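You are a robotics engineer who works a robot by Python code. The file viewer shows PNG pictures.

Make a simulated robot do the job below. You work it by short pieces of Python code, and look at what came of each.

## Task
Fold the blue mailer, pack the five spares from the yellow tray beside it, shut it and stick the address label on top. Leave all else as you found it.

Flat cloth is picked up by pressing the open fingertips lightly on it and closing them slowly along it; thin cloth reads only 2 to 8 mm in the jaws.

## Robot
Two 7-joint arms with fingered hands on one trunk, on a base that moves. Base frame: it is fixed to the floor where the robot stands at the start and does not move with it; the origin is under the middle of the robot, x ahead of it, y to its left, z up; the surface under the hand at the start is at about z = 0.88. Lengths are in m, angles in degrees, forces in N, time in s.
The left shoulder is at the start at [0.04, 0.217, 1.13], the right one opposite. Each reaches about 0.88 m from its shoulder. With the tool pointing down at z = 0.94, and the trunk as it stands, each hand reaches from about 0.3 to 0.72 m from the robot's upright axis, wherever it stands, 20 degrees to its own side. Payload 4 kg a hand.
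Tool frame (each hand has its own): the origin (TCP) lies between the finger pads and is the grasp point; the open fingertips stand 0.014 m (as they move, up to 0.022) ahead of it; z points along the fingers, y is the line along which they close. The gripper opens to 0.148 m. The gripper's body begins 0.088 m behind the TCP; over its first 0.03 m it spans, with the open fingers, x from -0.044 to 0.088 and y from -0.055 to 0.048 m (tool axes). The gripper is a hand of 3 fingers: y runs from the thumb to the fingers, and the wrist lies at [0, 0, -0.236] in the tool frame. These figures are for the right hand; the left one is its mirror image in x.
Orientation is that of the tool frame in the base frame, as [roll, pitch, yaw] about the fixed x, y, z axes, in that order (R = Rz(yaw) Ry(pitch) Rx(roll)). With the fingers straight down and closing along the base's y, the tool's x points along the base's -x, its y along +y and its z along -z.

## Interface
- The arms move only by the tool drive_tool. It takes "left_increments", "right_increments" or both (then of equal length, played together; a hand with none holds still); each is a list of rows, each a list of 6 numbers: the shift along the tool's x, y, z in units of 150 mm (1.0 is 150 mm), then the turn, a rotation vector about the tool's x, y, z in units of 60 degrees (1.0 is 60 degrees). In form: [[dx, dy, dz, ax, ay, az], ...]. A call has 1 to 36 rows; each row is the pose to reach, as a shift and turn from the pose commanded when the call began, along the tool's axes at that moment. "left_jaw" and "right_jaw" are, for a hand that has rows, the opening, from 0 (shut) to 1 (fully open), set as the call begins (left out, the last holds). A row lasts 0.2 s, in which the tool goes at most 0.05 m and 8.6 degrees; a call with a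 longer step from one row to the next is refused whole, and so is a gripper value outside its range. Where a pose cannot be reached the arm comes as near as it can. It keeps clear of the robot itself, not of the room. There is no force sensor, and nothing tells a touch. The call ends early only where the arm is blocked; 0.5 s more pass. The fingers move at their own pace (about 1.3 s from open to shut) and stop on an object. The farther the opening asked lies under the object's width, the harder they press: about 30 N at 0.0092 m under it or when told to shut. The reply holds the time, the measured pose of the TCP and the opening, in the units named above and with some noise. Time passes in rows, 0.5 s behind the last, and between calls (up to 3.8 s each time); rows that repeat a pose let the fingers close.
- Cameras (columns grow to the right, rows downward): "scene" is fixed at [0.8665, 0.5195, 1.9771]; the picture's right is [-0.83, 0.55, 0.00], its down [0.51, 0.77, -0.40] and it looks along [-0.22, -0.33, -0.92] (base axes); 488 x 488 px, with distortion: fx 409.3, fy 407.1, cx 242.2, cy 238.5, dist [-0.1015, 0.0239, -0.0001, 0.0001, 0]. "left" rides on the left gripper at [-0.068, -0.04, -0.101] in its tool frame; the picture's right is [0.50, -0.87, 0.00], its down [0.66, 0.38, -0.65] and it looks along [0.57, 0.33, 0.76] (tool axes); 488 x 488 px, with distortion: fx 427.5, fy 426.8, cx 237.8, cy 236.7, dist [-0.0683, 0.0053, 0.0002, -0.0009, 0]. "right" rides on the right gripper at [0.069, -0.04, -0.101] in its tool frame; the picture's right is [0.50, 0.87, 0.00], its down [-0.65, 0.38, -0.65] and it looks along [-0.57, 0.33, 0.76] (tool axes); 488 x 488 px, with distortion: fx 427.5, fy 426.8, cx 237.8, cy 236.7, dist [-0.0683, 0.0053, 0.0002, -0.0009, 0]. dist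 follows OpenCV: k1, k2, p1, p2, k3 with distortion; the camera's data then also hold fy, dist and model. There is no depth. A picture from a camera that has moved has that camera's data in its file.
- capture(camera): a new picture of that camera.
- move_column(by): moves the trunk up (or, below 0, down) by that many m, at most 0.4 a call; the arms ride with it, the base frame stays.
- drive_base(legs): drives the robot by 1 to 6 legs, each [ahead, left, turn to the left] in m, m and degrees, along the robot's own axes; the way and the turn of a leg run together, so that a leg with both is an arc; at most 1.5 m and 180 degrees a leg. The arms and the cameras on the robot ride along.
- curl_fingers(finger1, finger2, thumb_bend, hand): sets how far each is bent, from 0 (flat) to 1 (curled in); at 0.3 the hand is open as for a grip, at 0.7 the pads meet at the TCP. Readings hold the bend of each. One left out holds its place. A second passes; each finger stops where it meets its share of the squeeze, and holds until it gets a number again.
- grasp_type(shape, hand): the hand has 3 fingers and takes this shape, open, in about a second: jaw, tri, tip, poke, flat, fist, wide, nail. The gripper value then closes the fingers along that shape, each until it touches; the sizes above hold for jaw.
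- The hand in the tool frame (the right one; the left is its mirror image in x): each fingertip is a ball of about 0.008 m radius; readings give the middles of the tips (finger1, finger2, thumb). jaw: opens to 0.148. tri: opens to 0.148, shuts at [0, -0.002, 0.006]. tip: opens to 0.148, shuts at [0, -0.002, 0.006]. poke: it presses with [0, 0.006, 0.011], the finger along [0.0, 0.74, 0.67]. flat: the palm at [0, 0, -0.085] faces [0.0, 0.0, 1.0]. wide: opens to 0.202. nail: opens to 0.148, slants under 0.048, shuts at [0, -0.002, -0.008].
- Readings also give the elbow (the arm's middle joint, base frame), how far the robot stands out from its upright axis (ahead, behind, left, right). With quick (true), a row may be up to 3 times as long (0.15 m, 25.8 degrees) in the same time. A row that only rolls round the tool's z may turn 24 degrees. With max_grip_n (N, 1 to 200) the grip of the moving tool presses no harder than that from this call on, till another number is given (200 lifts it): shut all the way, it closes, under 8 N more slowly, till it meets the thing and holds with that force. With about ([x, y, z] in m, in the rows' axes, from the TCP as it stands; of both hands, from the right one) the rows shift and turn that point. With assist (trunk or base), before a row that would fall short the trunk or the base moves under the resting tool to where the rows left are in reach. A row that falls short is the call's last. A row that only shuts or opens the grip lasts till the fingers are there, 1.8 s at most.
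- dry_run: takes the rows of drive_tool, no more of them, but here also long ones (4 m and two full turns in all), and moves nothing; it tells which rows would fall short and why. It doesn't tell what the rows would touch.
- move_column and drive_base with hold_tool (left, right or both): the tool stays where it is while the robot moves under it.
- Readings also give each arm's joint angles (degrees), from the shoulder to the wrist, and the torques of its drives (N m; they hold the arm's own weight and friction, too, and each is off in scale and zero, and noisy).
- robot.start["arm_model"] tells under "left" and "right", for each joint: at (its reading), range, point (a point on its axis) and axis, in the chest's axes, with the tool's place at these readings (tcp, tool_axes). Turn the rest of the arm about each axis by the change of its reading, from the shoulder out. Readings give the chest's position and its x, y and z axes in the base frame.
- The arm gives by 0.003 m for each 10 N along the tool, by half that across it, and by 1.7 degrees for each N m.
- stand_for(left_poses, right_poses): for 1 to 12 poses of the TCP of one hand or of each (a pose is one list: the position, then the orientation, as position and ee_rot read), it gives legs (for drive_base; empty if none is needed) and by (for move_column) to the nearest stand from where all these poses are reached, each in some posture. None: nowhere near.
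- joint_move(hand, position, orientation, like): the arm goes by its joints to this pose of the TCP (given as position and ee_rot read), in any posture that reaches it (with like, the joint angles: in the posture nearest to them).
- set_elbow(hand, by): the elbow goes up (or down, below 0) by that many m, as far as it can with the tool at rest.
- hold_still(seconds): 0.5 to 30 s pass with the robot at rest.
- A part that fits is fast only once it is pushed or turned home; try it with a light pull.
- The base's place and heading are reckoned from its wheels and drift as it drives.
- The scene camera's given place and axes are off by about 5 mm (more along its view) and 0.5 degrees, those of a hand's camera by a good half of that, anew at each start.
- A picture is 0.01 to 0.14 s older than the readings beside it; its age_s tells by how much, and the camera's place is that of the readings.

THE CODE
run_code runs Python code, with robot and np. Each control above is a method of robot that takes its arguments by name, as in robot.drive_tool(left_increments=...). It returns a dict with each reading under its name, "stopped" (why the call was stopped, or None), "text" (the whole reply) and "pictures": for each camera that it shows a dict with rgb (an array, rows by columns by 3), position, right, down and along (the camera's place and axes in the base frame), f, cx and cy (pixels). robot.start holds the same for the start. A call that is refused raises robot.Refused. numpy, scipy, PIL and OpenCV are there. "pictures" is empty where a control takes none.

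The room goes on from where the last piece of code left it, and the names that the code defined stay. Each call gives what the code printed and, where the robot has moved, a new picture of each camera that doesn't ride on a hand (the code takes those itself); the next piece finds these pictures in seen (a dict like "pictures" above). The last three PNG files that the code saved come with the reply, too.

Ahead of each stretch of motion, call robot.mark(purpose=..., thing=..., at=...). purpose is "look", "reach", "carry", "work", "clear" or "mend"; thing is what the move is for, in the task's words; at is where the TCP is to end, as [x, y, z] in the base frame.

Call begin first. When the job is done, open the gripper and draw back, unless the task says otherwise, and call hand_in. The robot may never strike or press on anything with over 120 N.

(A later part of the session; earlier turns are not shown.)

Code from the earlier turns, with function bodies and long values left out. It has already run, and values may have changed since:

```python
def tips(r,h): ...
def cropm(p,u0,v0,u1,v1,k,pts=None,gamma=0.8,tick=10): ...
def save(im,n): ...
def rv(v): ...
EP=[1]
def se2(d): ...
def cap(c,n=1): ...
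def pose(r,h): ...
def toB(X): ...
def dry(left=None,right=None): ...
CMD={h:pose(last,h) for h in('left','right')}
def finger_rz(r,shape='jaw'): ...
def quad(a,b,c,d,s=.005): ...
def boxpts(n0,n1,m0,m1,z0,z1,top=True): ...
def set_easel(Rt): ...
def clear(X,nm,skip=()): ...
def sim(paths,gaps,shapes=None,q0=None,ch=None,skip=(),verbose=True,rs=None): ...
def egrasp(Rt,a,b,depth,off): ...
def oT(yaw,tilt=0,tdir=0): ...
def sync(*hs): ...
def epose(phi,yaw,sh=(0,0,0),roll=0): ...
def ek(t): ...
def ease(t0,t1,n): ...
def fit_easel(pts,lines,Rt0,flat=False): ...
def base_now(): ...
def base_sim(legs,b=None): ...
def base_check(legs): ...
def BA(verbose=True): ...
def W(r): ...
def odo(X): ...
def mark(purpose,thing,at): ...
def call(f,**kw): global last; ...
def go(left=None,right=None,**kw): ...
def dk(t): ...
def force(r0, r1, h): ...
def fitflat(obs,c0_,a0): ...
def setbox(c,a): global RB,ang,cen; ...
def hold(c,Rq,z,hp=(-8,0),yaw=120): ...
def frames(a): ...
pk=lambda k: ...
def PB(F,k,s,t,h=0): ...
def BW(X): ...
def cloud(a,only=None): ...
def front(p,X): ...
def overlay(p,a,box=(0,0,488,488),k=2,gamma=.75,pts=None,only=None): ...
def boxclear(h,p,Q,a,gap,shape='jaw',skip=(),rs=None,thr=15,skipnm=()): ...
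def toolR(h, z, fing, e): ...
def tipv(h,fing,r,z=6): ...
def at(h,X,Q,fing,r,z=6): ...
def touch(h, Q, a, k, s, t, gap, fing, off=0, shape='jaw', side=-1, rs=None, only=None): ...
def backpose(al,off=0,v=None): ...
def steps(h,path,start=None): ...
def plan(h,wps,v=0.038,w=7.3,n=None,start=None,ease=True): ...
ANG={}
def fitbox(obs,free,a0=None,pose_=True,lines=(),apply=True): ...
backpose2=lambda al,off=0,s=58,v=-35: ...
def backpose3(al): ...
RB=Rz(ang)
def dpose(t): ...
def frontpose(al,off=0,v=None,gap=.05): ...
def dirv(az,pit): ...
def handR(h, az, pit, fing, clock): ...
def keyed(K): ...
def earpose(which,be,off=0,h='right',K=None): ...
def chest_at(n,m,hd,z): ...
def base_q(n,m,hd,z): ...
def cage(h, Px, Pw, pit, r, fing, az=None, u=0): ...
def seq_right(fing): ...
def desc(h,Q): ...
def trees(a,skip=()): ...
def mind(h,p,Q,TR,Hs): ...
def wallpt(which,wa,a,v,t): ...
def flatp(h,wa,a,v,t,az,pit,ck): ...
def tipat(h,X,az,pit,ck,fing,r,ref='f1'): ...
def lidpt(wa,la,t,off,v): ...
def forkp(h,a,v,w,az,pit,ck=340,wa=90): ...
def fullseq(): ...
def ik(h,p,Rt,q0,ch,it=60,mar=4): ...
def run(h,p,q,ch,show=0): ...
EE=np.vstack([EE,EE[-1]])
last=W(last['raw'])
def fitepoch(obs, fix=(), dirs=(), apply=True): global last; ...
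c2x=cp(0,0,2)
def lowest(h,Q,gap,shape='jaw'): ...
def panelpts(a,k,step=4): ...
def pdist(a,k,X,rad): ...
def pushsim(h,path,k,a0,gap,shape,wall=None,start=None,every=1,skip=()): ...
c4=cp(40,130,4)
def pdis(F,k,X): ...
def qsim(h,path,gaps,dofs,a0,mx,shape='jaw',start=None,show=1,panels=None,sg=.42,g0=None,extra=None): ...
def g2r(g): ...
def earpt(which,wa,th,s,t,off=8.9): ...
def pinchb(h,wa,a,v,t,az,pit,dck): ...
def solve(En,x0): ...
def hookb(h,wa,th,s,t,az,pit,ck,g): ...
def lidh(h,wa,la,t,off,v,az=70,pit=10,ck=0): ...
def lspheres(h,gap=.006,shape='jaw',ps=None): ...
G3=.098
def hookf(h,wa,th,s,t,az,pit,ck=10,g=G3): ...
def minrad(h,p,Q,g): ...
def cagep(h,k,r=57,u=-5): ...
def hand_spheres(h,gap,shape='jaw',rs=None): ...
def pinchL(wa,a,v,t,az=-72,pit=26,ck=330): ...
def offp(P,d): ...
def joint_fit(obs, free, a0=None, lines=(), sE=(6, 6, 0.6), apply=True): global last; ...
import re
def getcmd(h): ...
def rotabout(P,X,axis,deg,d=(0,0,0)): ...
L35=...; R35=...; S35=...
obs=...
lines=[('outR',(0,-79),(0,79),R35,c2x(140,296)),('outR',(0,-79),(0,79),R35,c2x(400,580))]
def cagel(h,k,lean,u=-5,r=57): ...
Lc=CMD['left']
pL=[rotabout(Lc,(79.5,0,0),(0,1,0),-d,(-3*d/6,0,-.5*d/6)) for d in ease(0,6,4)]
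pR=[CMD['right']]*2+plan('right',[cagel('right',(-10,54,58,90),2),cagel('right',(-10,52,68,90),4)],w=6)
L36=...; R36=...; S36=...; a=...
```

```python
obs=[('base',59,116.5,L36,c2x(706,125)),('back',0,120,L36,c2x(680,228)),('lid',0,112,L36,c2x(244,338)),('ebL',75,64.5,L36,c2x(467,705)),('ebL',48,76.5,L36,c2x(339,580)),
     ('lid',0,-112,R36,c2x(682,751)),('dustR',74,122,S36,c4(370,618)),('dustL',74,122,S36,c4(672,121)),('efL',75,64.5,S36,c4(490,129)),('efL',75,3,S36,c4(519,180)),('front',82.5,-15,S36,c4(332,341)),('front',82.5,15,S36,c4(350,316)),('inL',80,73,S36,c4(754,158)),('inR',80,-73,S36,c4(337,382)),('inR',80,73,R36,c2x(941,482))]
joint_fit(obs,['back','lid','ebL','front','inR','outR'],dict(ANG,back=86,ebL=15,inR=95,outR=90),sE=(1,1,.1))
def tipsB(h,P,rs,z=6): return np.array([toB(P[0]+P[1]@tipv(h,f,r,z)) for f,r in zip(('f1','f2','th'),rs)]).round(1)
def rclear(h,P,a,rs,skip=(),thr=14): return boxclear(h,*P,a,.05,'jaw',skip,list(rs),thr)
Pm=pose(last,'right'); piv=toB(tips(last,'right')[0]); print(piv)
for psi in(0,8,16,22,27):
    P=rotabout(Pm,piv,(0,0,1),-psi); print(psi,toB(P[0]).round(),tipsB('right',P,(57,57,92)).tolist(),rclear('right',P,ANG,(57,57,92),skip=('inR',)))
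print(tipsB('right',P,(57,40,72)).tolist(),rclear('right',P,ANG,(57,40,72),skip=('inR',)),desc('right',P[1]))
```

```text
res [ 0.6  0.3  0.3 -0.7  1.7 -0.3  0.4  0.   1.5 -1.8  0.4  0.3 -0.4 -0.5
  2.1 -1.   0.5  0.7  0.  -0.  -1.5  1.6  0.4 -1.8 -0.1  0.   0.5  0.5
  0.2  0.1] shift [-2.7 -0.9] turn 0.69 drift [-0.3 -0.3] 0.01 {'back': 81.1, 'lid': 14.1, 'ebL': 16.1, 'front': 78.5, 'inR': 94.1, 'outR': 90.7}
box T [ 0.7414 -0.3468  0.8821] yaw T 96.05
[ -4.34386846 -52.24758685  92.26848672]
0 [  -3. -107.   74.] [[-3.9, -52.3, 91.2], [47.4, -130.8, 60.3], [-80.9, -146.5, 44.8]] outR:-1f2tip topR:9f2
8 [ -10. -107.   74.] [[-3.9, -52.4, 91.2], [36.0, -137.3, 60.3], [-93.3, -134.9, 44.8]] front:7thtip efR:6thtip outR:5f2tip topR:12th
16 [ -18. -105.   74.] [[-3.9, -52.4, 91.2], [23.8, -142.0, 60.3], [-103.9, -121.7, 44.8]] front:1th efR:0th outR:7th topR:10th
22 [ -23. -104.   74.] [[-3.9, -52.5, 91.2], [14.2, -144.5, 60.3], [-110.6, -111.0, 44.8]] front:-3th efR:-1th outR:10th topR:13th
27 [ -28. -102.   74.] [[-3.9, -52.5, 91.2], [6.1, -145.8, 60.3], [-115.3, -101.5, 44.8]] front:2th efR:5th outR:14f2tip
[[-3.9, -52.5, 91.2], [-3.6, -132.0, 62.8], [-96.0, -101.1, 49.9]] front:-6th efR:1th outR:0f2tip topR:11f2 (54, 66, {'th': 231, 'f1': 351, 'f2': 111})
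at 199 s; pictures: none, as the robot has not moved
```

```python
def pivot(P,psi,lean):
    return rotabout(rotabout(P,piv,(0,1,0),lean),piv,(0,0,1),-psi)
for rt in(92,102):
  for lean in(8,14):
    print('r',rt,'lean',lean)
    for psi,f in((0,0),(5,.5),(10,.9),(16,1),(22,1),(27,1)):
        P=pivot(Pm,psi,lean*f); print('  ',psi,tipsB('right',P,(57,57,rt),6 if rt<95 else 0)[1:].tolist(),rclear('right',P,ANG,(57,57,rt),skip=('inR',),thr=12))
P=pivot(Pm,27,12); print(toB(P[0]),desc('right',P[1]))
for rs in((57,40,85),(57,38,75),(57,36,66)): print(tipsB('right',P,rs).tolist(),rclear('right',P,dict(ANG,back=90),rs,skip=('inR',)))
print(finger_rz(92,'jaw').round(),finger_rz(102,'jaw').round(),finger_rz(66,'jaw').round(),finger_rz(0,'jaw').round())
```

```text
r 92 lean 8
   0 [[47.4, -130.8, 60.3], [-80.9, -146.5, 44.8]] outR:-1f2tip topR:9f2
   5 [[38.1, -134.8, 56.8], [-91.9, -139.2, 50.2]] front:10thtip efR:10thtip outR:3f2tip
   10 [[28.7, -137.9, 54.1], [-101.4, -130.8, 54.8]] front:5th efR:5th outR:6f2tip
   16 [[19.0, -140.7, 53.4], [-109.5, -120.1, 55.9]] front:2th efR:2th outR:9f2tip
   22 [[9.7, -142.6, 53.4], [-116.1, -108.8, 55.9]] front:2th efR:4th outR:11f2tip
   27 [[1.7, -143.5, 53.4], [-120.6, -98.8, 55.9]] front:7th efR:10th outR:12f2tip
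r 92 lean 14
   0 [[47.4, -130.8, 60.3], [-80.9, -146.5, 44.8]] outR:-1f2tip topR:9f2
   5 [[36.1, -134.7, 54.3], [-94.0, -139.0, 54.5]] front:10thtip efR:10thtip outR:3f2tip
   10 [[24.9, -137.2, 49.8], [-104.5, -130.3, 62.6]] front:5th efR:5th outR:5f2tip
   16 [[14.9, -139.5, 48.8], [-112.8, -119.2, 64.7]] front:3th efR:4th outR:8f2tip
   22 [[5.7, -141.0, 48.8], [-119.2, -107.5, 64.7]] front:6th efR:9th outR:9f2tip
   27 [[-2.1, -141.6, 48.8], [-123.5, -97.3, 64.7]] front:11th outR:10f2tip
r 102 lean 8
   0 [[47.1, -133.2, 65.8], [-89.8, -153.5, 47.7]] outR:-1f2tip topR:9f2
   5 [[37.9, -137.2, 62.3], [-101.2, -145.4, 53.8]] outR:3f2tip
   10 [[28.6, -140.3, 59.6], [-110.9, -136.2, 58.8]] front:12th efR:11th outR:6f2tip
   16 [[18.7, -143.1, 58.9], [-119.5, -124.5, 60.0]] front:5th efR:6th outR:9f2tip
   22 [[9.1, -145.0, 58.9], [-126.5, -112.1, 60.0]] front:7th efR:9th outR:11f2tip
   27 [[1.0, -145.8, 58.9], [-131.2, -101.2, 60.0]] front:10th outR:12f2tip
r 102 lean 14
   0 [[47.1, -133.2, 65.8], [-89.8, -153.5, 47.7]] outR:-1f2tip topR:9f2
   5 [[36.2, -137.1, 59.8], [-103.1, -145.2, 58.4]] outR:3f2tip
   10 [[25.3, -139.7, 55.3], [-113.6, -135.8, 67.4]] front:12th efR:11th outR:5f2tip
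   16 [[15.1, -142.1, 54.2], [-122.3, -123.7, 69.7]] front:9th efR:10th outR:8f2tip
   22 [[5.6, -143.6, 54.2], [-129.1, -111.0, 69.7]] front:11th outR:9f2tip
   27 [[-2.4, -144.1, 54.2], [-133.8, -99.9, 69.7]] outR:10f2tip
[-31.29379554 -99.91504844  74.01815698] (81, 65, {'th': 260, 'f1': 20, 'f2': 140})
[[-4.2, -52.4, 91.1], [-9.8, -128.9, 55.7], [-115.7, -97.7, 62.3]] front:6th efR:7f2tip outR:-3f2tip
[[-4.2, -52.4, 91.1], [-10.8, -127.3, 56.4], [-105.7, -97.7, 63.0]] front:0th efR:5f2tip outR:-5f2tip topR:13f2
[[-4.2, -52.4, 91.1], [-11.9, -125.7, 57.0], [-96.7, -97.7, 63.7]] front:-7th efR:3f2tip outR:-6f2tip topR:12f2
[[ 0. -0.]
 [ 0. -0.]
 [ 0. -0.]
 [ 0.  0.]] [[ 0. -0.]
 [ 0. -0.]
 [ 0. -0.]
 [ 0.  0.]] [[ 0. -0.]
 [ 0. -0.]
 [ 0. -0.]
 [ 0.  0.]] [[ 0. -0.]
 [ 0. -0.]
 [ 0. -0.]
 [ 0.  0.]]
at 199 s; pictures: none, as the robot has not moved
```

```python
mark('mend','front wall of the mailer',pivot(Pm,27,13)[0])
r=call('curl_fingers',thumb_bend=.17,hand='right'); print(r['right_fingertips'],r['right_bend'],toB(tips(last,'right')).round(1))
getcmd('right')
```

```text
[[0.0512, 0.0294, 0.0058], [-0.0486, 0.0282, 0.006], [0.0, -0.0833, 0.0031]] [0.43, 0.44, 0.34] [[  -3.9  -50.3   92.3]
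 [  46.9 -130.1   60.7]
 [ -73.5 -143.4   49.6]]
right cmd-meas [-1.  -1.3 -6.3] 1.0
at 200 s; pictures: scene
```

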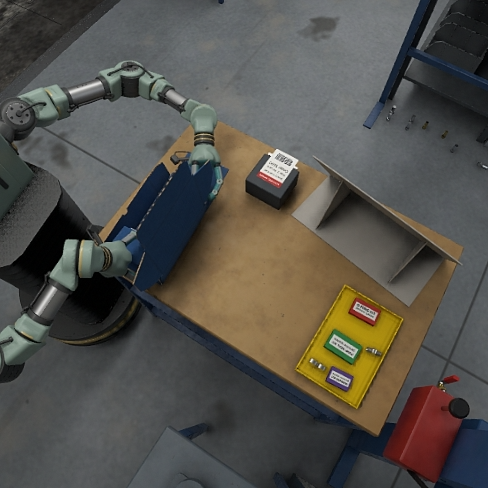

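```python
print(last['text'][last['text'].find('right_position'):][:900])
def nowtips(h):
    t=robot.dry_run(**{h+'_increments':[[0]*6]})['text']; Y=np.array(eval(re.search(h+r' fingertips.*?: (\[\[.*?\]\])',t).group(1))); Rz_,tt=se2(EE[EP[0]]); return Y@Rz_.T+tt
Y=nowtips('right'); print([round(np.linalg.norm(Y[i]-Y[j])*1000) for i,j in((0,1),(0,2),(1,2))]); X=tips(last,'right'); print([round(np.linalg.norm(X[i]-X[j])*1000) for i,j in((0,1),(0,2),(1,2))])
R37=cap('right',3); S37=cap('scene',4); save(overlay(R37,None,k=2,pts=tips(last,'right')),'b.png'); save(overlay(S37,None,(50,200,170,320),8,pts=tips(last,'right')),'a.png')
```

```text
right_position: [0.9419, 0.0357, 0.9561]
right_ee_rot: [164.2, -18.2, -117.4]
right_finger_gap: 0.1086
right_shape: fingers
right_bend: [0.43, 0.44, 0.34]
right_fingertips: [[0.0512, 0.0294, 0.0058], [-0.0486, 0.0282, 0.006], [0.0, -0.0833, 0.0031]]
right_joint angles: [88.0, 20.4, -77.8, 102.4, 117.1, -92.7, 80.5]
right_joint torques: [12.8, -1.27, 3.54, 0.75, 0.08, -0.39, -0.07]
right_elbow: [1.2993, 0.1418, 1.1156]
trunk travel left (down, up): [-0.293, 0.212]
robot x, y, heading: [1.2298, -0.3559, 121.3]
stands out: [0.599, 0.276, 0.611, 0.377]
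chest position: [1.2264, -0.3511, 1.1208]
chest axes: [[-0.5162, 0.8565, -0.0036], [-0.8565, -0.5162, -0.0013], [-0.003, 0.0025, 1.0]]
[99, 123, 121]
[100, 124, 122]
at 200 s; pictures: scene, b.png, a.png
```

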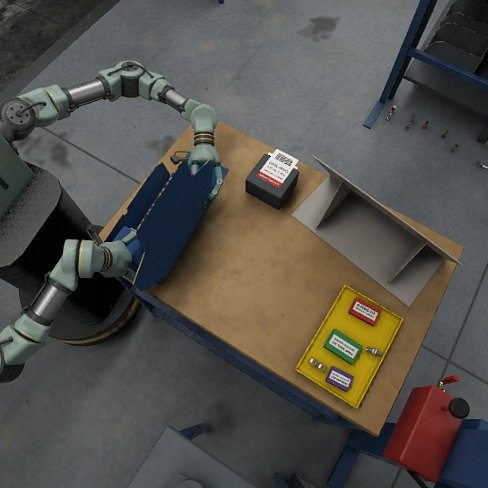

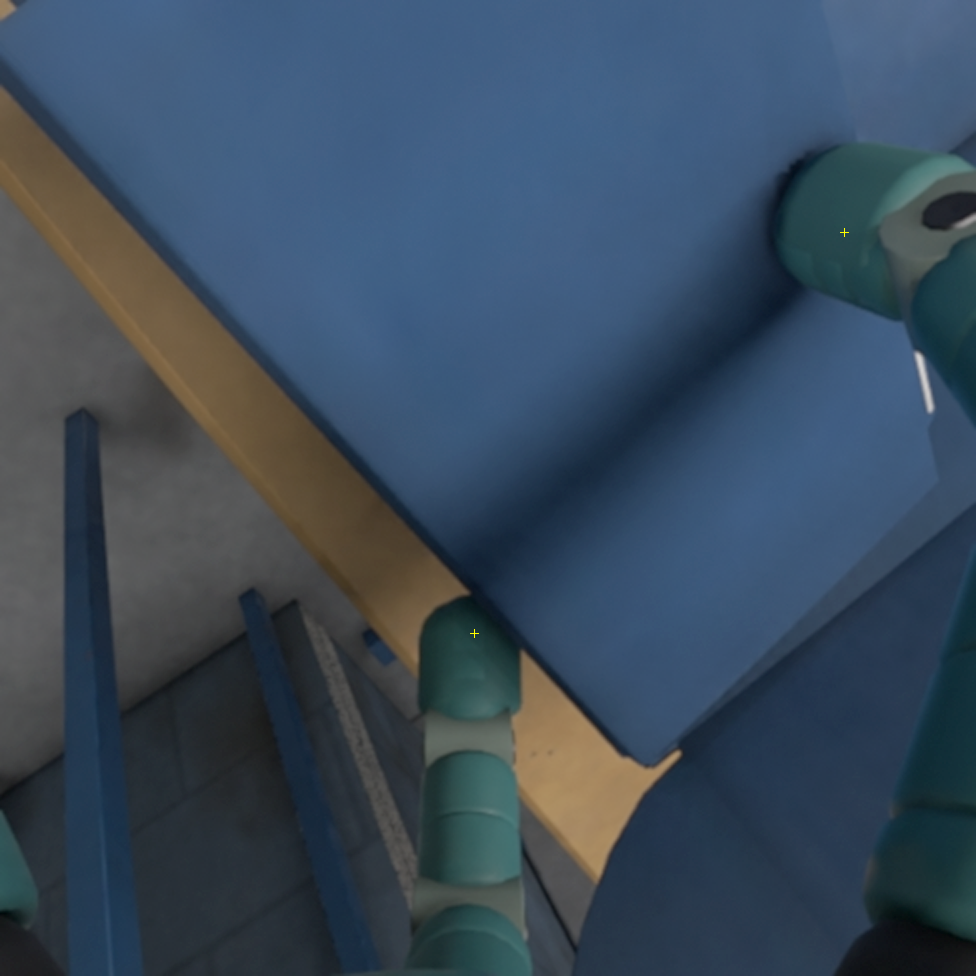

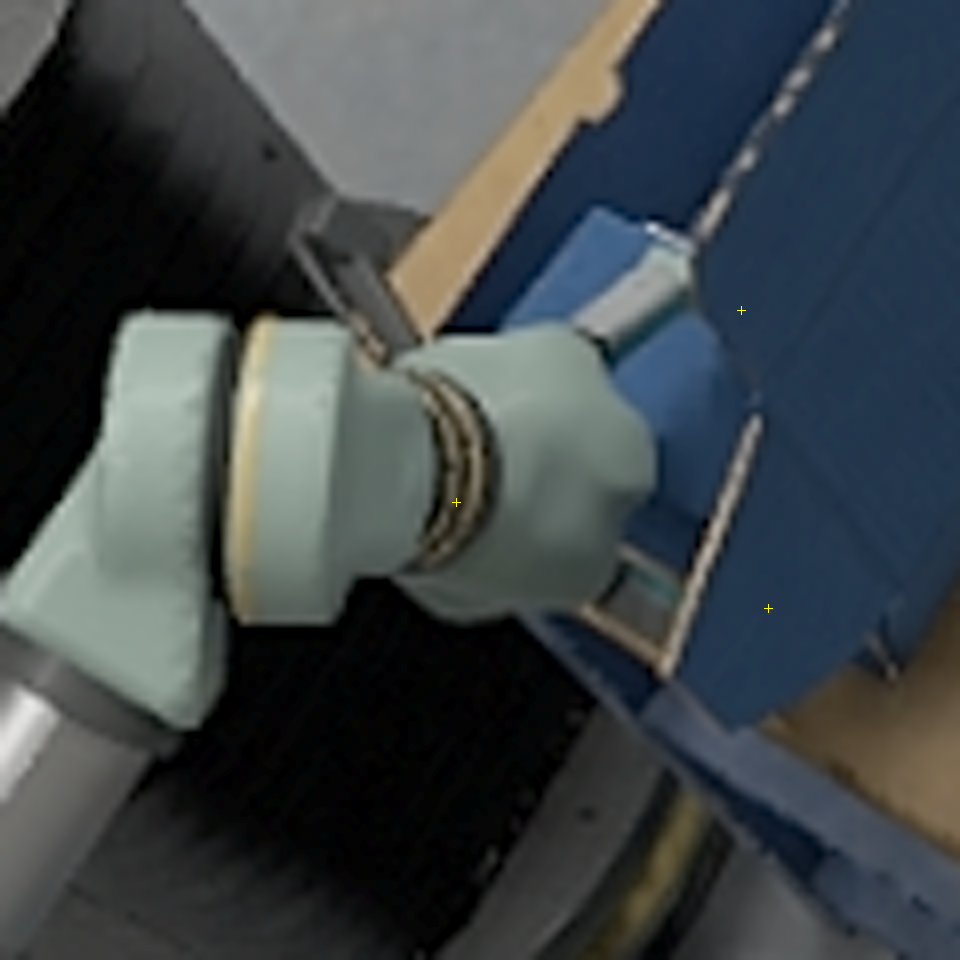

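```python
Pc=CMD['right']; pivc=toB(Pc[0]+Pc[1]@np.array(last['right_fingertips'][0])); print(pivc)
def pivot(P,psi,lean,dz=0): return rotabout(rotabout(P,pivc,(0,1,0),lean),pivc,(0,0,1),-psi,(0,0,dz))
pR=[pivot(Pc,*k) for k in((.5,3.5,.5),(1.5,8,1),(3,12,1.5))]
print([rclear('right',offp(p,[0,0,.005]),ANG,(57,57,83),skip=('inR',)) for p in pR])
r=go(right=pR); print(r['right_fingertips'],r['right_bend'],toB(tips(last,'right')).round(1))
```

```text
[ -4.65237873 -51.3204821   85.09606453]
['outR:1f2tip topR:12f2', 'efR:13thtip outR:2f2tip', 'front:12thtip efR:10thtip outR:3f2tip']
right B [  -7.4 -107.5   73.5] err [2.9 0.3 4.1] ang 0.8 gap 0.1224 q [ 89.  19. -79.  94. 129. -94.  80.] elbT [ 1.21 -0.38  1.12]
[[0.0512, 0.0294, 0.0058], [-0.0486, 0.0282, 0.006], [-0.0002, -0.098, -0.0015]] [0.42, 0.44, 0.27] [[  -1.7  -51.2   91.5]
 [  37.  -133.4   50.1]
 [ -96.4 -148.1   67.6]]
at 202 s; pictures: scene
```

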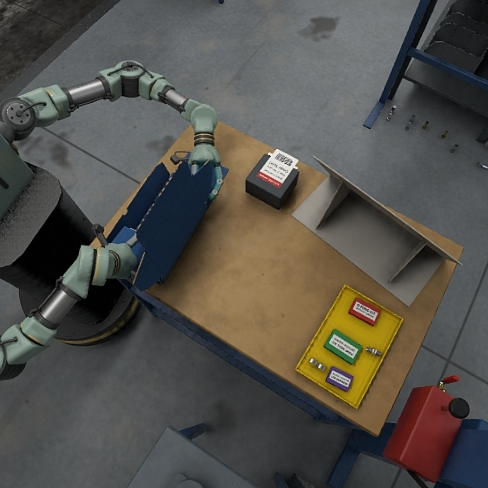

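```python
pR=[pivot(Pc,psi,13,1.5) for psi in ease(3,27,5)]
r=go(right=pR); print(r['right_fingertips'],r['right_bend'],toB(tips(last,'right')).round(1))
S38=cap('scene',4); L38=cap('left',3); R38=cap('right',3); r38=last
save(overlay(R38,ANG,k=2,only=['outR','topR','inR','back','front','efR']),'b.png'); save(overlay(S38,ANG,(40,130,290,380),4),'c.png')
Pm=pose(last,'right')
for rs in((59,46,80),(59,44,70),(59,42,62),(59,42,56)): print(tipsB('right',Pm,rs).tolist(),rclear('right',Pm,dict(ANG,back=90,front=90,outR=90),rs,skip=('inR',)))
```

```text
right B [-31.7 -99.1  73.8] err [1.4 1.4 4.4] ang 0.4 gap 0.1242 q [ 91.  21. -83. 108. 116. -85. 113.] elbT [ 1.22 -0.38  1.14]
[[0.0519, 0.0287, 0.0059], [-0.0486, 0.0282, 0.006], [0.0005, -0.1001, -0.003]] [0.42, 0.44, 0.21] [[  -4.2  -49.2   91.4]
 [  -2.  -140.7   49.9]
 [-131.8 -100.3   71.3]]
[[-3.3, -49.9, 91.0], [-7.4, -132.8, 53.2], [-111.3, -97.0, 64.0]] efR:10f2tip outR:0f2tip
[[-3.3, -49.9, 91.0], [-8.5, -131.2, 53.9], [-101.3, -96.9, 64.6]] front:11th efR:8f2tip outR:-1f2tip
[[-3.3, -49.9, 91.0], [-9.5, -129.6, 54.5], [-93.3, -96.9, 65.0]] front:4th efR:6f2tip outR:-2f2tip topR:13th
[[-3.3, -49.9, 91.0], [-9.5, -129.6, 54.5], [-87.3, -96.8, 65.3]] front:-2thtip efR:6f2tip outR:-2f2tip topR:10th
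at 203 s; pictures: scene, b.png, c.png
```

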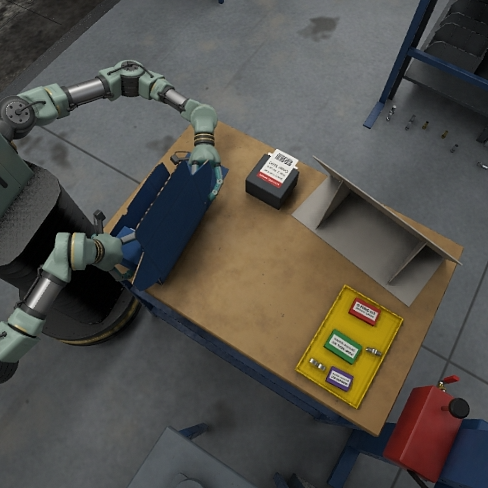

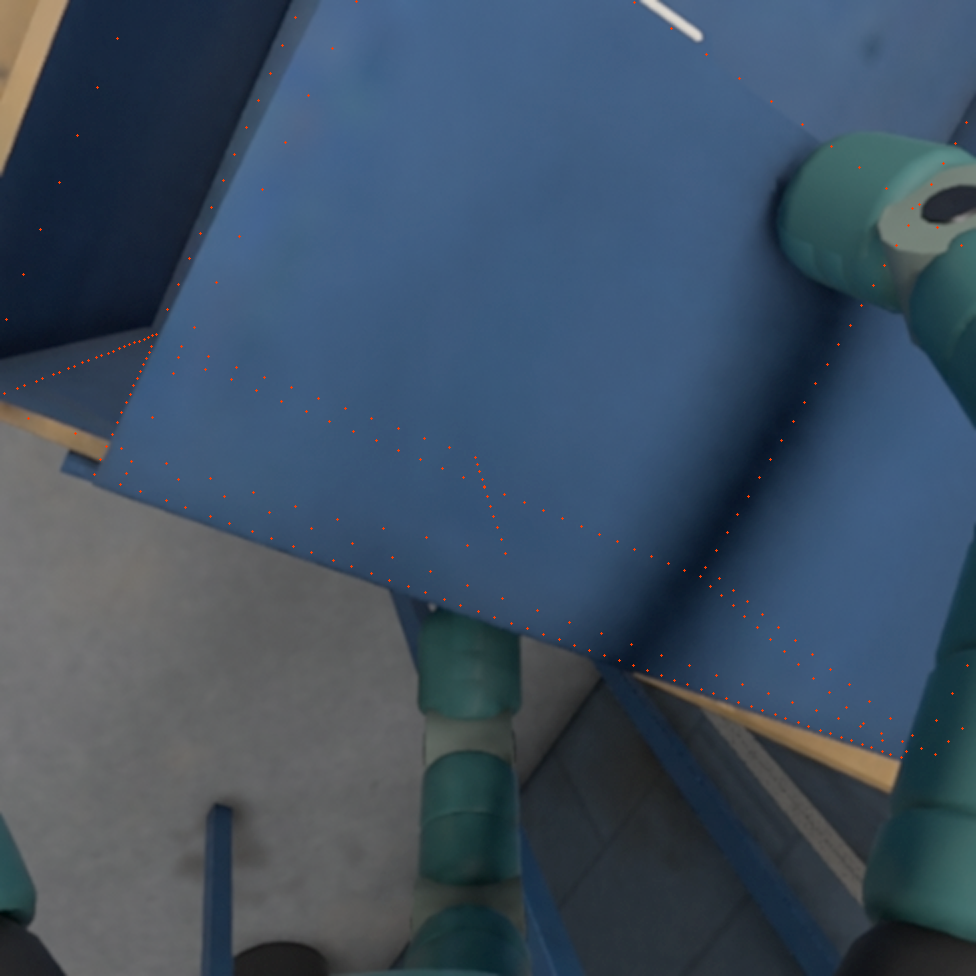

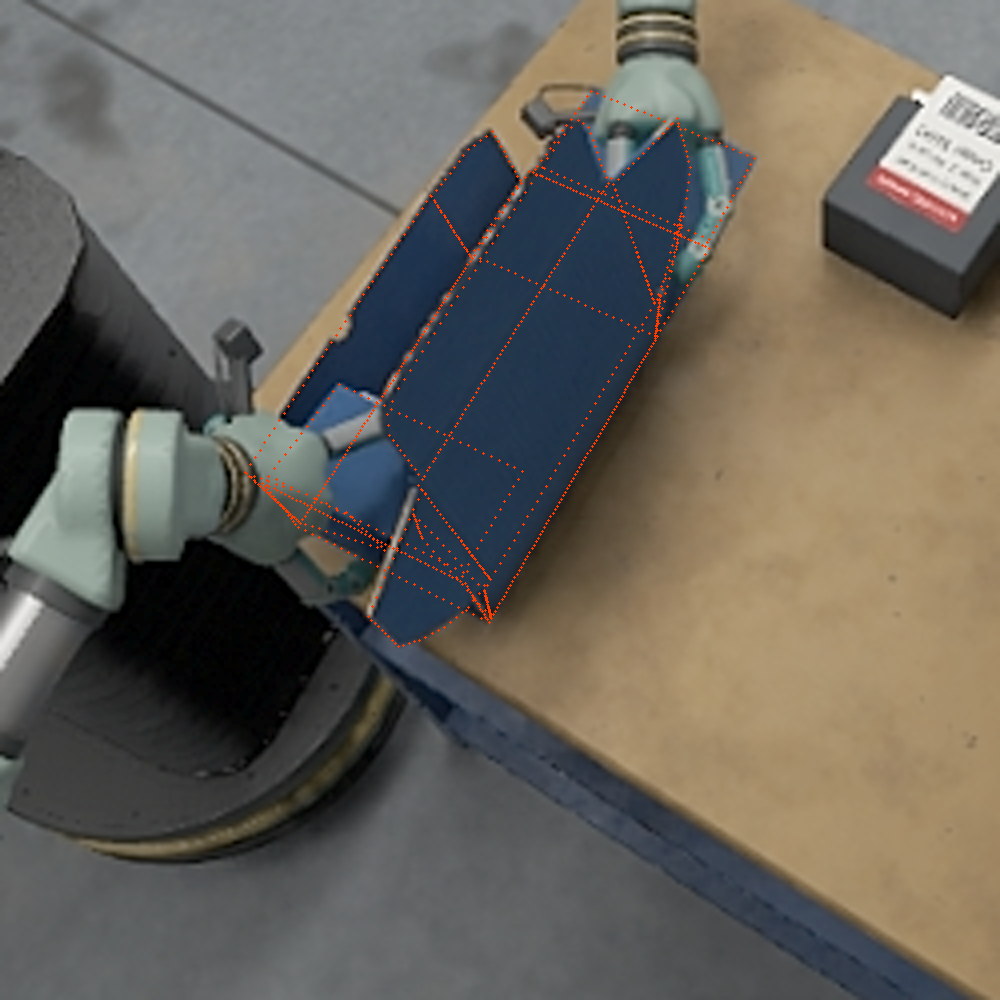

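```python
r=call('curl_fingers',finger2=.505,thumb_bend=.28,hand='right'); print(r['right_fingertips'],r['right_bend'])
def rollabout(P,deg,rs,d=(0,0,0)):
    T=tipsB('right',P,rs); ax=T[1]-T[2]; ax=ax/np.linalg.norm(ax); return rotabout(P,T[1],ax,-deg,d)
RS=(59,45,58); Pc=CMD['right']
pR=[rollabout(Pc,-d,RS,(0,0,2*d/12)) for d in ease(0,12,4)]; print(tipsB('right',pR[-1],RS))
Lc=CMD['left']; pL=[rotabout(Lc,(79.5,0,0),(0,1,0),0,(0,0,-d)) for d in(1,2,2.5)]; pL+=[rotabout(pL[-1],(79.5,0,0),(0,1,0),-d,(-4*d/6,0,0)) for d in ease(0,6,4)]
if tipsB('right',pR[-1],RS)[0,2]>98 and dry(left=pL,right=pR):
    r=go(left=pL,right=pR); print(r['right_fingertips'],r['right_bend'],toB(tips(last,'right')).round(1))
    S39=cap('scene',4); L39=cap('left',3); R39=cap('right',3); r39=last
    a=dict(ANG,inR=80,back=88)
    save(overlay(L39,a,k=2),'a.png'); save(overlay(R39,a,k=2,only=['outR','topR','inR','back','front','efR']),'b.png'); save(overlay(S39,a,(40,130,290,380),4),'c.png')
```

```text
[[0.0519, 0.0287, 0.0059], [-0.0395, 0.0232, 0.0065], [0.0004, -0.0873, 0.0046]] [0.42, 0.5, 0.31]
[[  -6.2  -60.   103.6]
 [  -9.4 -133.6   51.4]
 [ -90.7  -98.2   62.8]]
DRY: ok
left B [ 60.  154.5  49.1] err [-0.5 -0.9  1.9] ang 0.2 gap 0.0023 q [ 42.  66. -46.  86. -49.  58. 100.] elbT [ 0.4  -0.72  1.02]
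right B [ -33.7 -103.6   76.2] err [0.4 0.5 0.8] ang 0.5 gap 0.1113 q [ 85.  27. -79. 116. 103. -77. 113.] elbT [ 1.26 -0.39  1.1 ]
[[0.0501, 0.0282, 0.0069], [-0.0375, 0.0228, 0.0059], [-0.0004, -0.0881, 0.0044]] [0.43, 0.5, 0.31] [[  -6.9  -59.6  102.7]
 [  -8.8 -131.9   52.9]
 [-120.5  -98.1   61.3]]
at 207 s; pictures: scene, a.png, b.png, c.png
```

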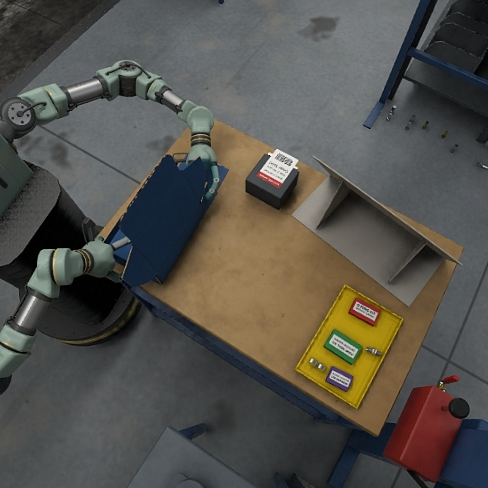

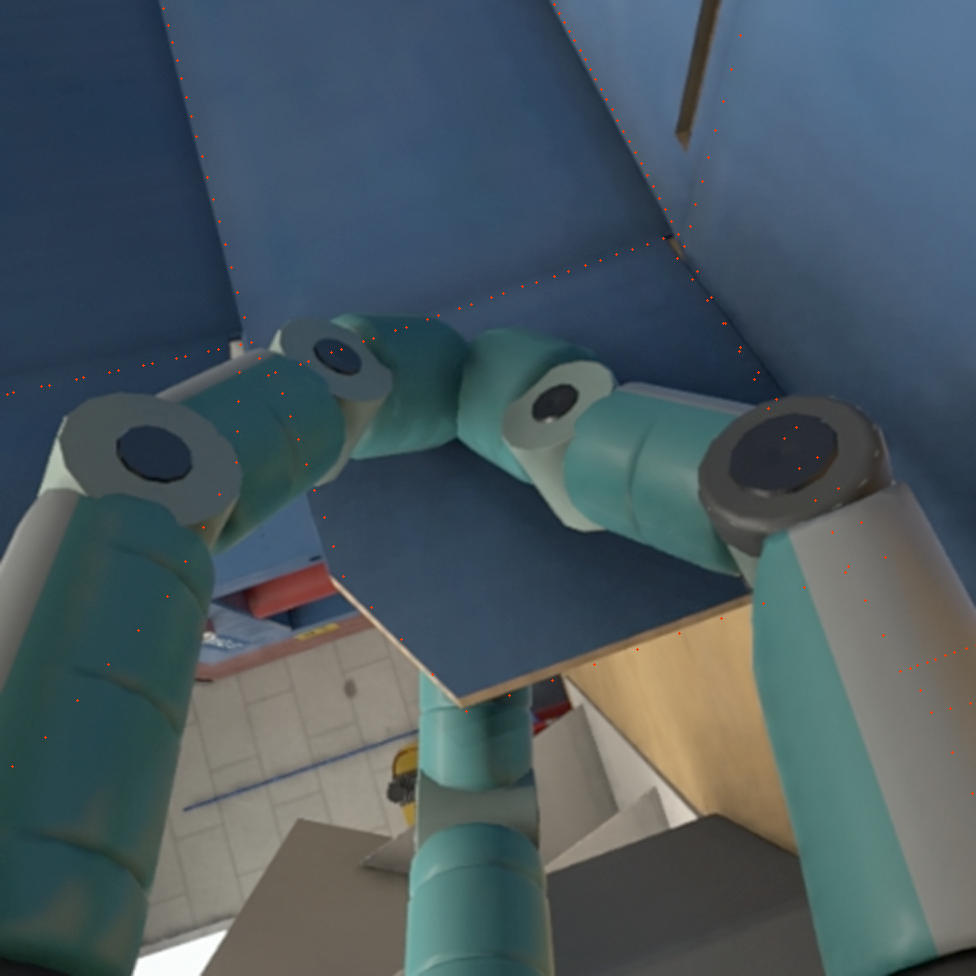

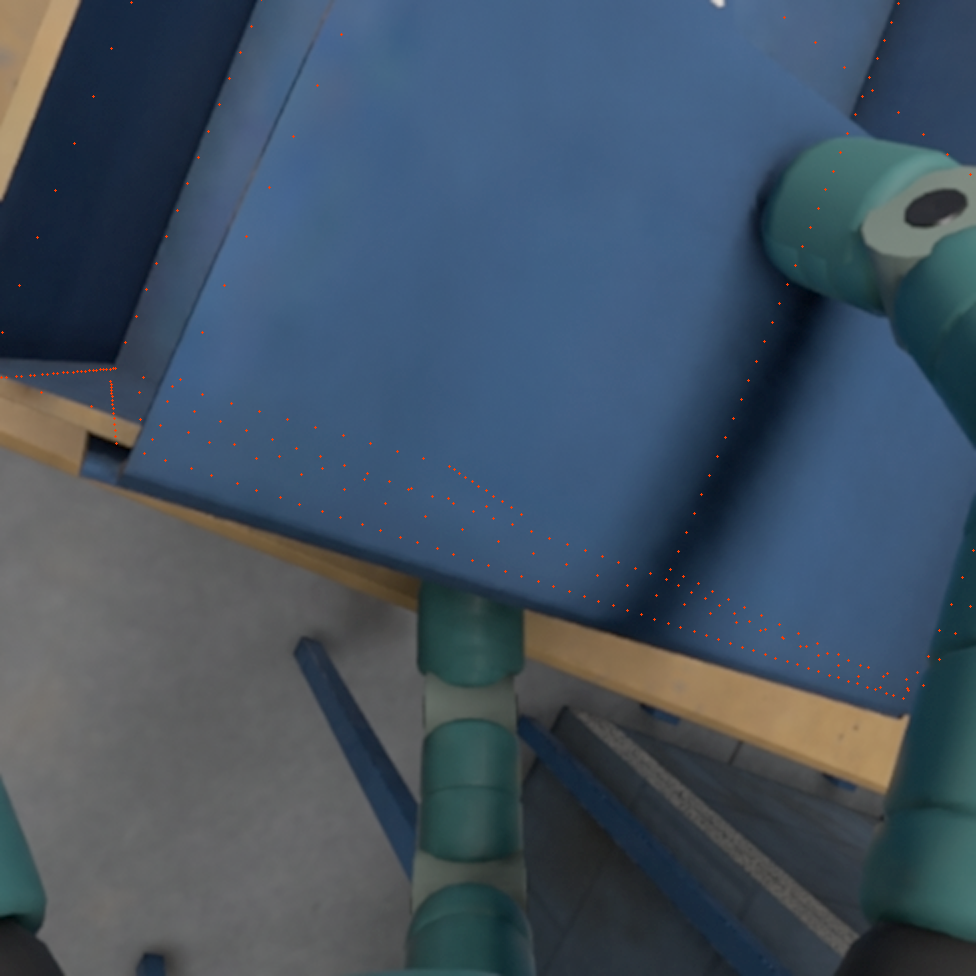

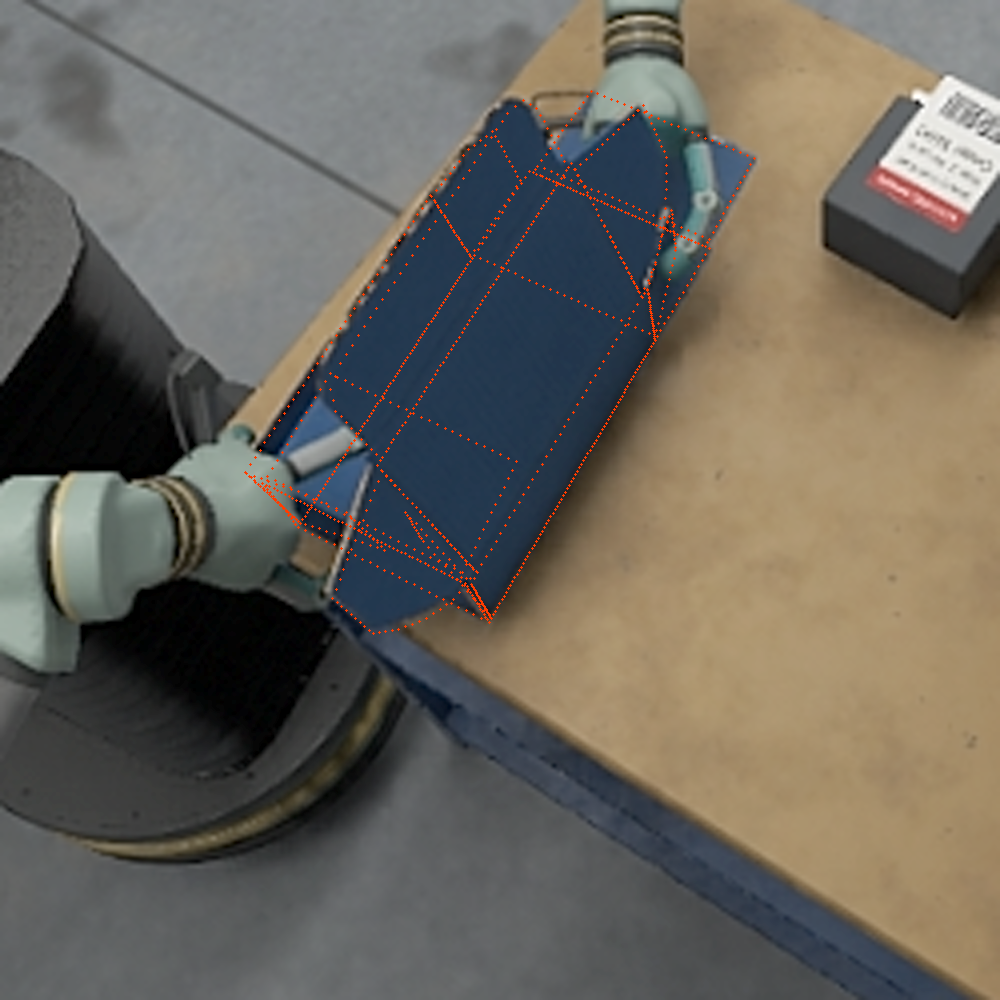

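```python
ANG.update(back=88,inR=82,outR=88,ebL=16)
mark('work','front wall of the mailer',pose(last,'right')[0])
r=call('curl_fingers',thumb_bend=.435,hand='right'); print(r['right_fingertips'],r['right_bend'],toB(tips(last,'right')).round(1))
R40=cap('right',3); S40=cap('scene',4); a=dict(ANG,front=89,efR=93)
save(overlay(R40,a,k=2,only=['outR','topR','inR','back','front','efR']),'b.png'); save(overlay(S40,a,(40,130,290,380),4),'c.png')
```

```text
[[0.0501, 0.0282, 0.0069], [-0.0401, 0.0226, 0.0052], [-0.0002, -0.062, 0.0079]] [0.43, 0.5, 0.46] [[  -7.4  -59.5  102.7]
 [  -9.4 -134.4   52. ]
 [ -94.6  -96.9   61.9]]
at 208 s; pictures: scene, b.png, c.png
```

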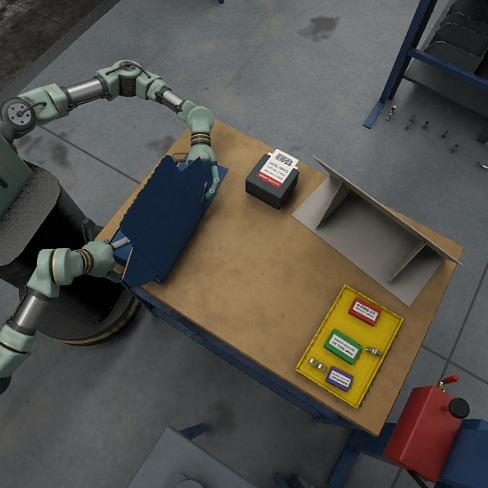

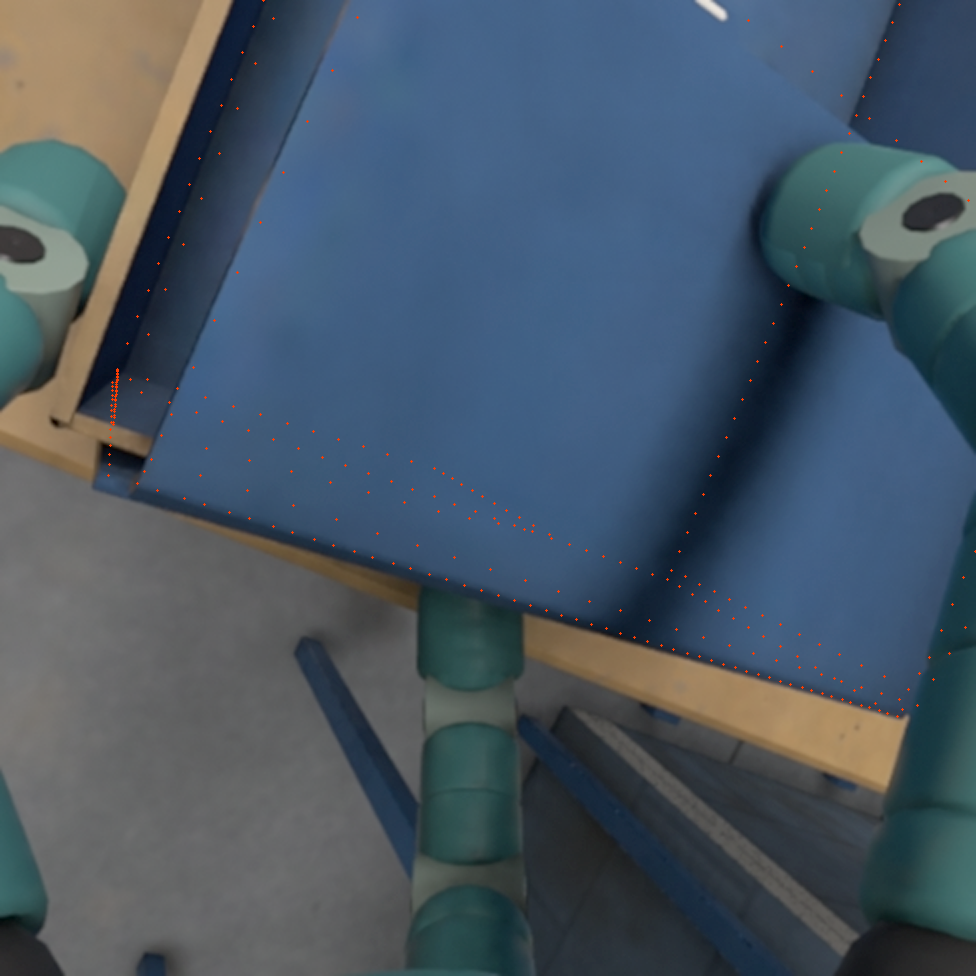

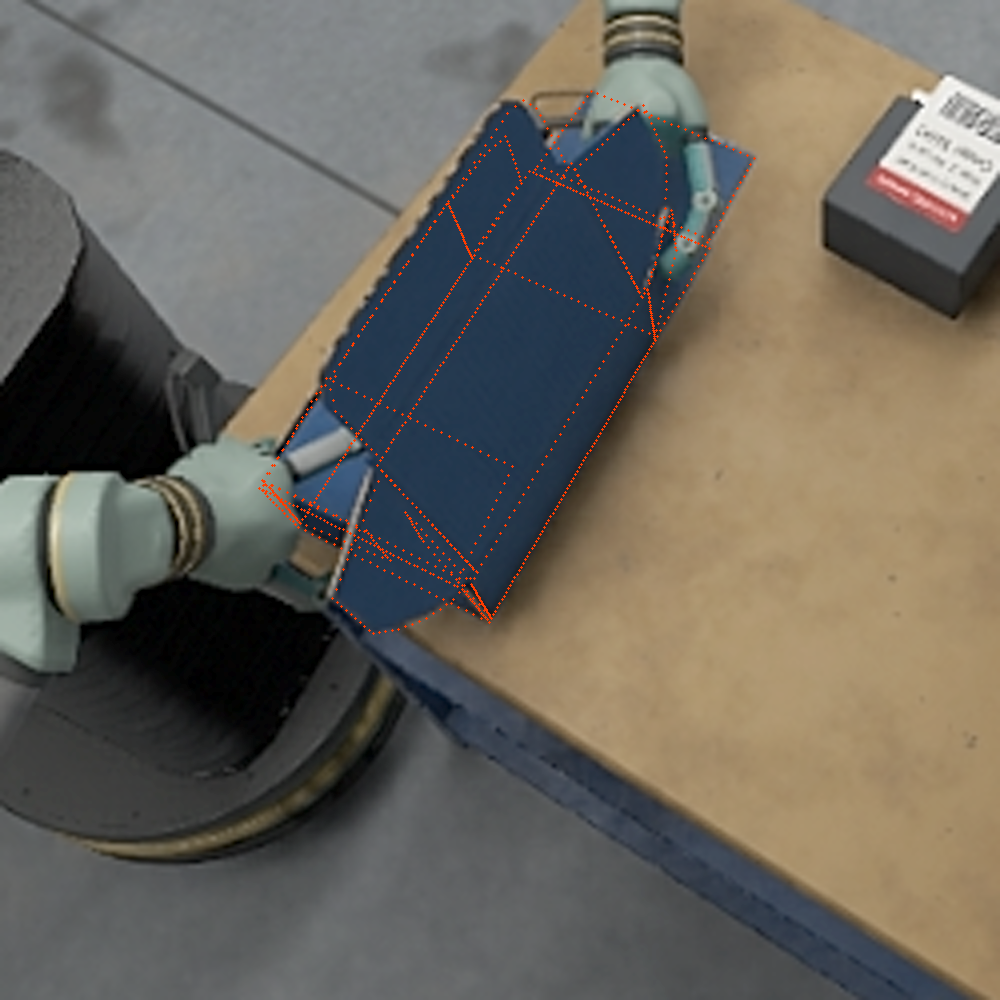

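```python
r=call('curl_fingers',finger1=.525,thumb_bend=.462,hand='right'); print(r['right_fingertips'],r['right_bend'],toB(tips(last,'right')).round(1))
R41=cap('right',3); a=dict(ANG,front=89,efR=93,inR=92)
save(overlay(R41,a,k=2,only=['outR','topR','inR','back','front','efR']),'b.png')
RS=tuple(np.hypot(*np.array(last['right_fingertips'])[:,:2].T)*1000); print(RS)
Pc=CMD['right']
for d,dz in((0,0),(12,-1),(24,-3),(36,-6)):
    P=rollabout(Pc,d,RS,(0,0,dz)); print(d,tipsB('right',P,RS,8).tolist(),desc('right',P[1])[:2],rclear('right',P,dict(a,inR=130),RS,skip=('inR','topR')))
```

```text
[[0.0401, 0.0233, 0.0066], [-0.0409, 0.0243, 0.0074], [0.0003, -0.0604, 0.0053]] [0.49, 0.49, 0.44] [[ -11.9  -68.    96.7]
 [  -7.5 -134.1   50. ]
 [ -93.4  -98.4   64.7]]
(np.float64(46.377796411645086), np.float64(47.57415264615861), np.float64(60.400745028517655))
0 [[-11.7, -67.5, 94.9], [-7.7, -134.3, 48.7], [-92.8, -96.9, 60.9]] (77, 54) front:3thtip efR:10f2tip outR:1f2tip
12 [[-10.5, -60.4, 80.5], [-7.9, -134.7, 47.5], [-93.0, -97.3, 59.7]] (83, 66) front:3th efR:10f2tip outR:1f2tip
24 [[-10.6, -55.9, 64.0], [-8.1, -135.0, 45.3], [-93.1, -97.6, 57.6]] (100, 77) front:2th tuck:13wrist efR:10f2tip outR:1f2tip
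36 [[-12.0, -54.2, 45.9], [-8.3, -135.4, 42.3], [-93.3, -98.0, 54.5]] (163, 82) front:1th lid:12wrist tuck:-22wrist efR:10f2tip outR:1f2tip
at 210 s; pictures: scene, b.png
```

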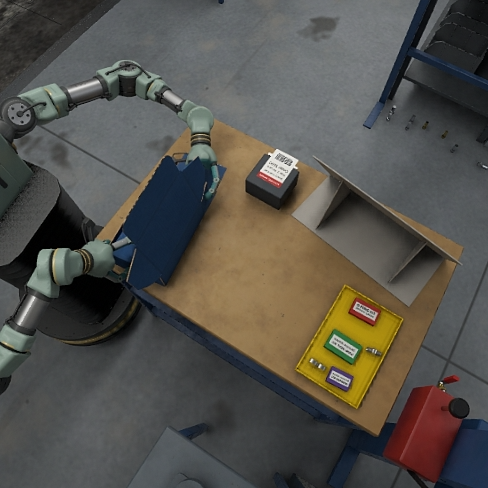

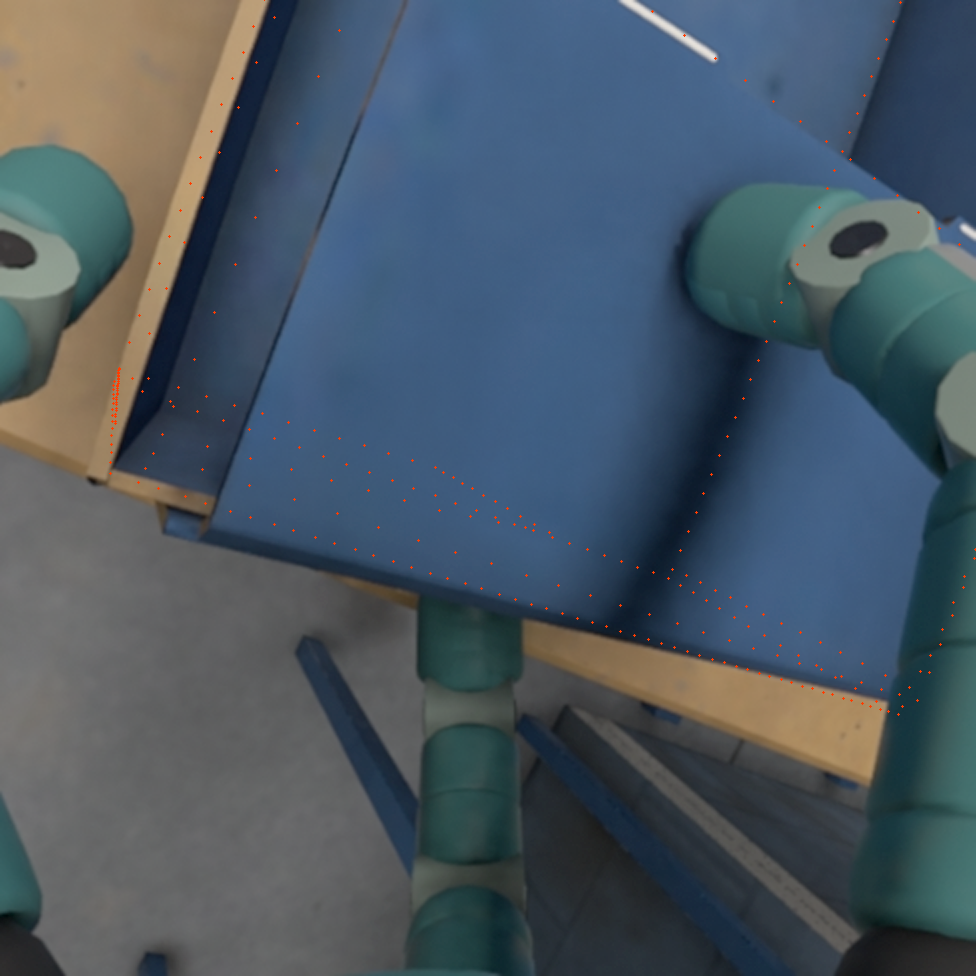

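```python
S41=cap('scene',4); L41=cap('left',3)
obs=[('front',82.5,-120,R41,c2x(100,480)),('outR',84,-79.5,R41,c2x(166,522)),('base',-79.5,-119,R41,c2x(165,410)),('inR',84,-26,R41,c2x(716,58)),('inR',0,-76,R41,c2x(214,512))]
lines=[('base',(79.5,-100),(79.5,100),R41,c2x(850,158)),('base',(79.5,-100),(79.5,100),R41,c2x(902,2)),('base',(-79.5,-100),(-79.5,100),R41,c2x(298,2)),('front',(82.5,-100),(82.5,100),R41,c2x(252,2)),('inR',(0,-76),(80,-73),R41,c2x(406,2)),('topR',(7,-76),(7,76),R41,c2x(880,690)),('back',(0,120),(80,120),L39,c2x(670,238))]
save(cropm(S41,40,130,290,380,4),'c.png')
joint_fit(obs,['front','inR','outR'],dict(ANG,front=85,inR=90),lines=lines[:-1],sE=(.1,.1,.01))
print(toB(tips(last,'right')).round(1)); save(overlay(R41,ANG,k=2,only=['outR','topR','inR','back','front','efR']),'b.png'); save(overlay(S41,ANG,(40,130,290,380),4),'c.png'); save(overlay(L41,ANG,k=2),'a.png')
```

```text
res [-0.7 -0.3  0.5  2.  -3.  -0.2  0.5  1.6  0.1 -1.2  0.5  0.   1.2 -1.1
  0.1  1.1] shift [ 4. -4.] turn 2.36 drift [-0.  0.] -0.00 {'front': 83.5, 'inR': 93.7, 'outR': 90.0}
box T [ 0.7449 -0.3423  0.8821] yaw T 98.41
[[ -18.6  -63.4   96.7]
 [ -16.9 -129.6   50. ]
 [-101.3  -90.3   64.7]]
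at 210 s; pictures: b.png, c.png, a.png
```

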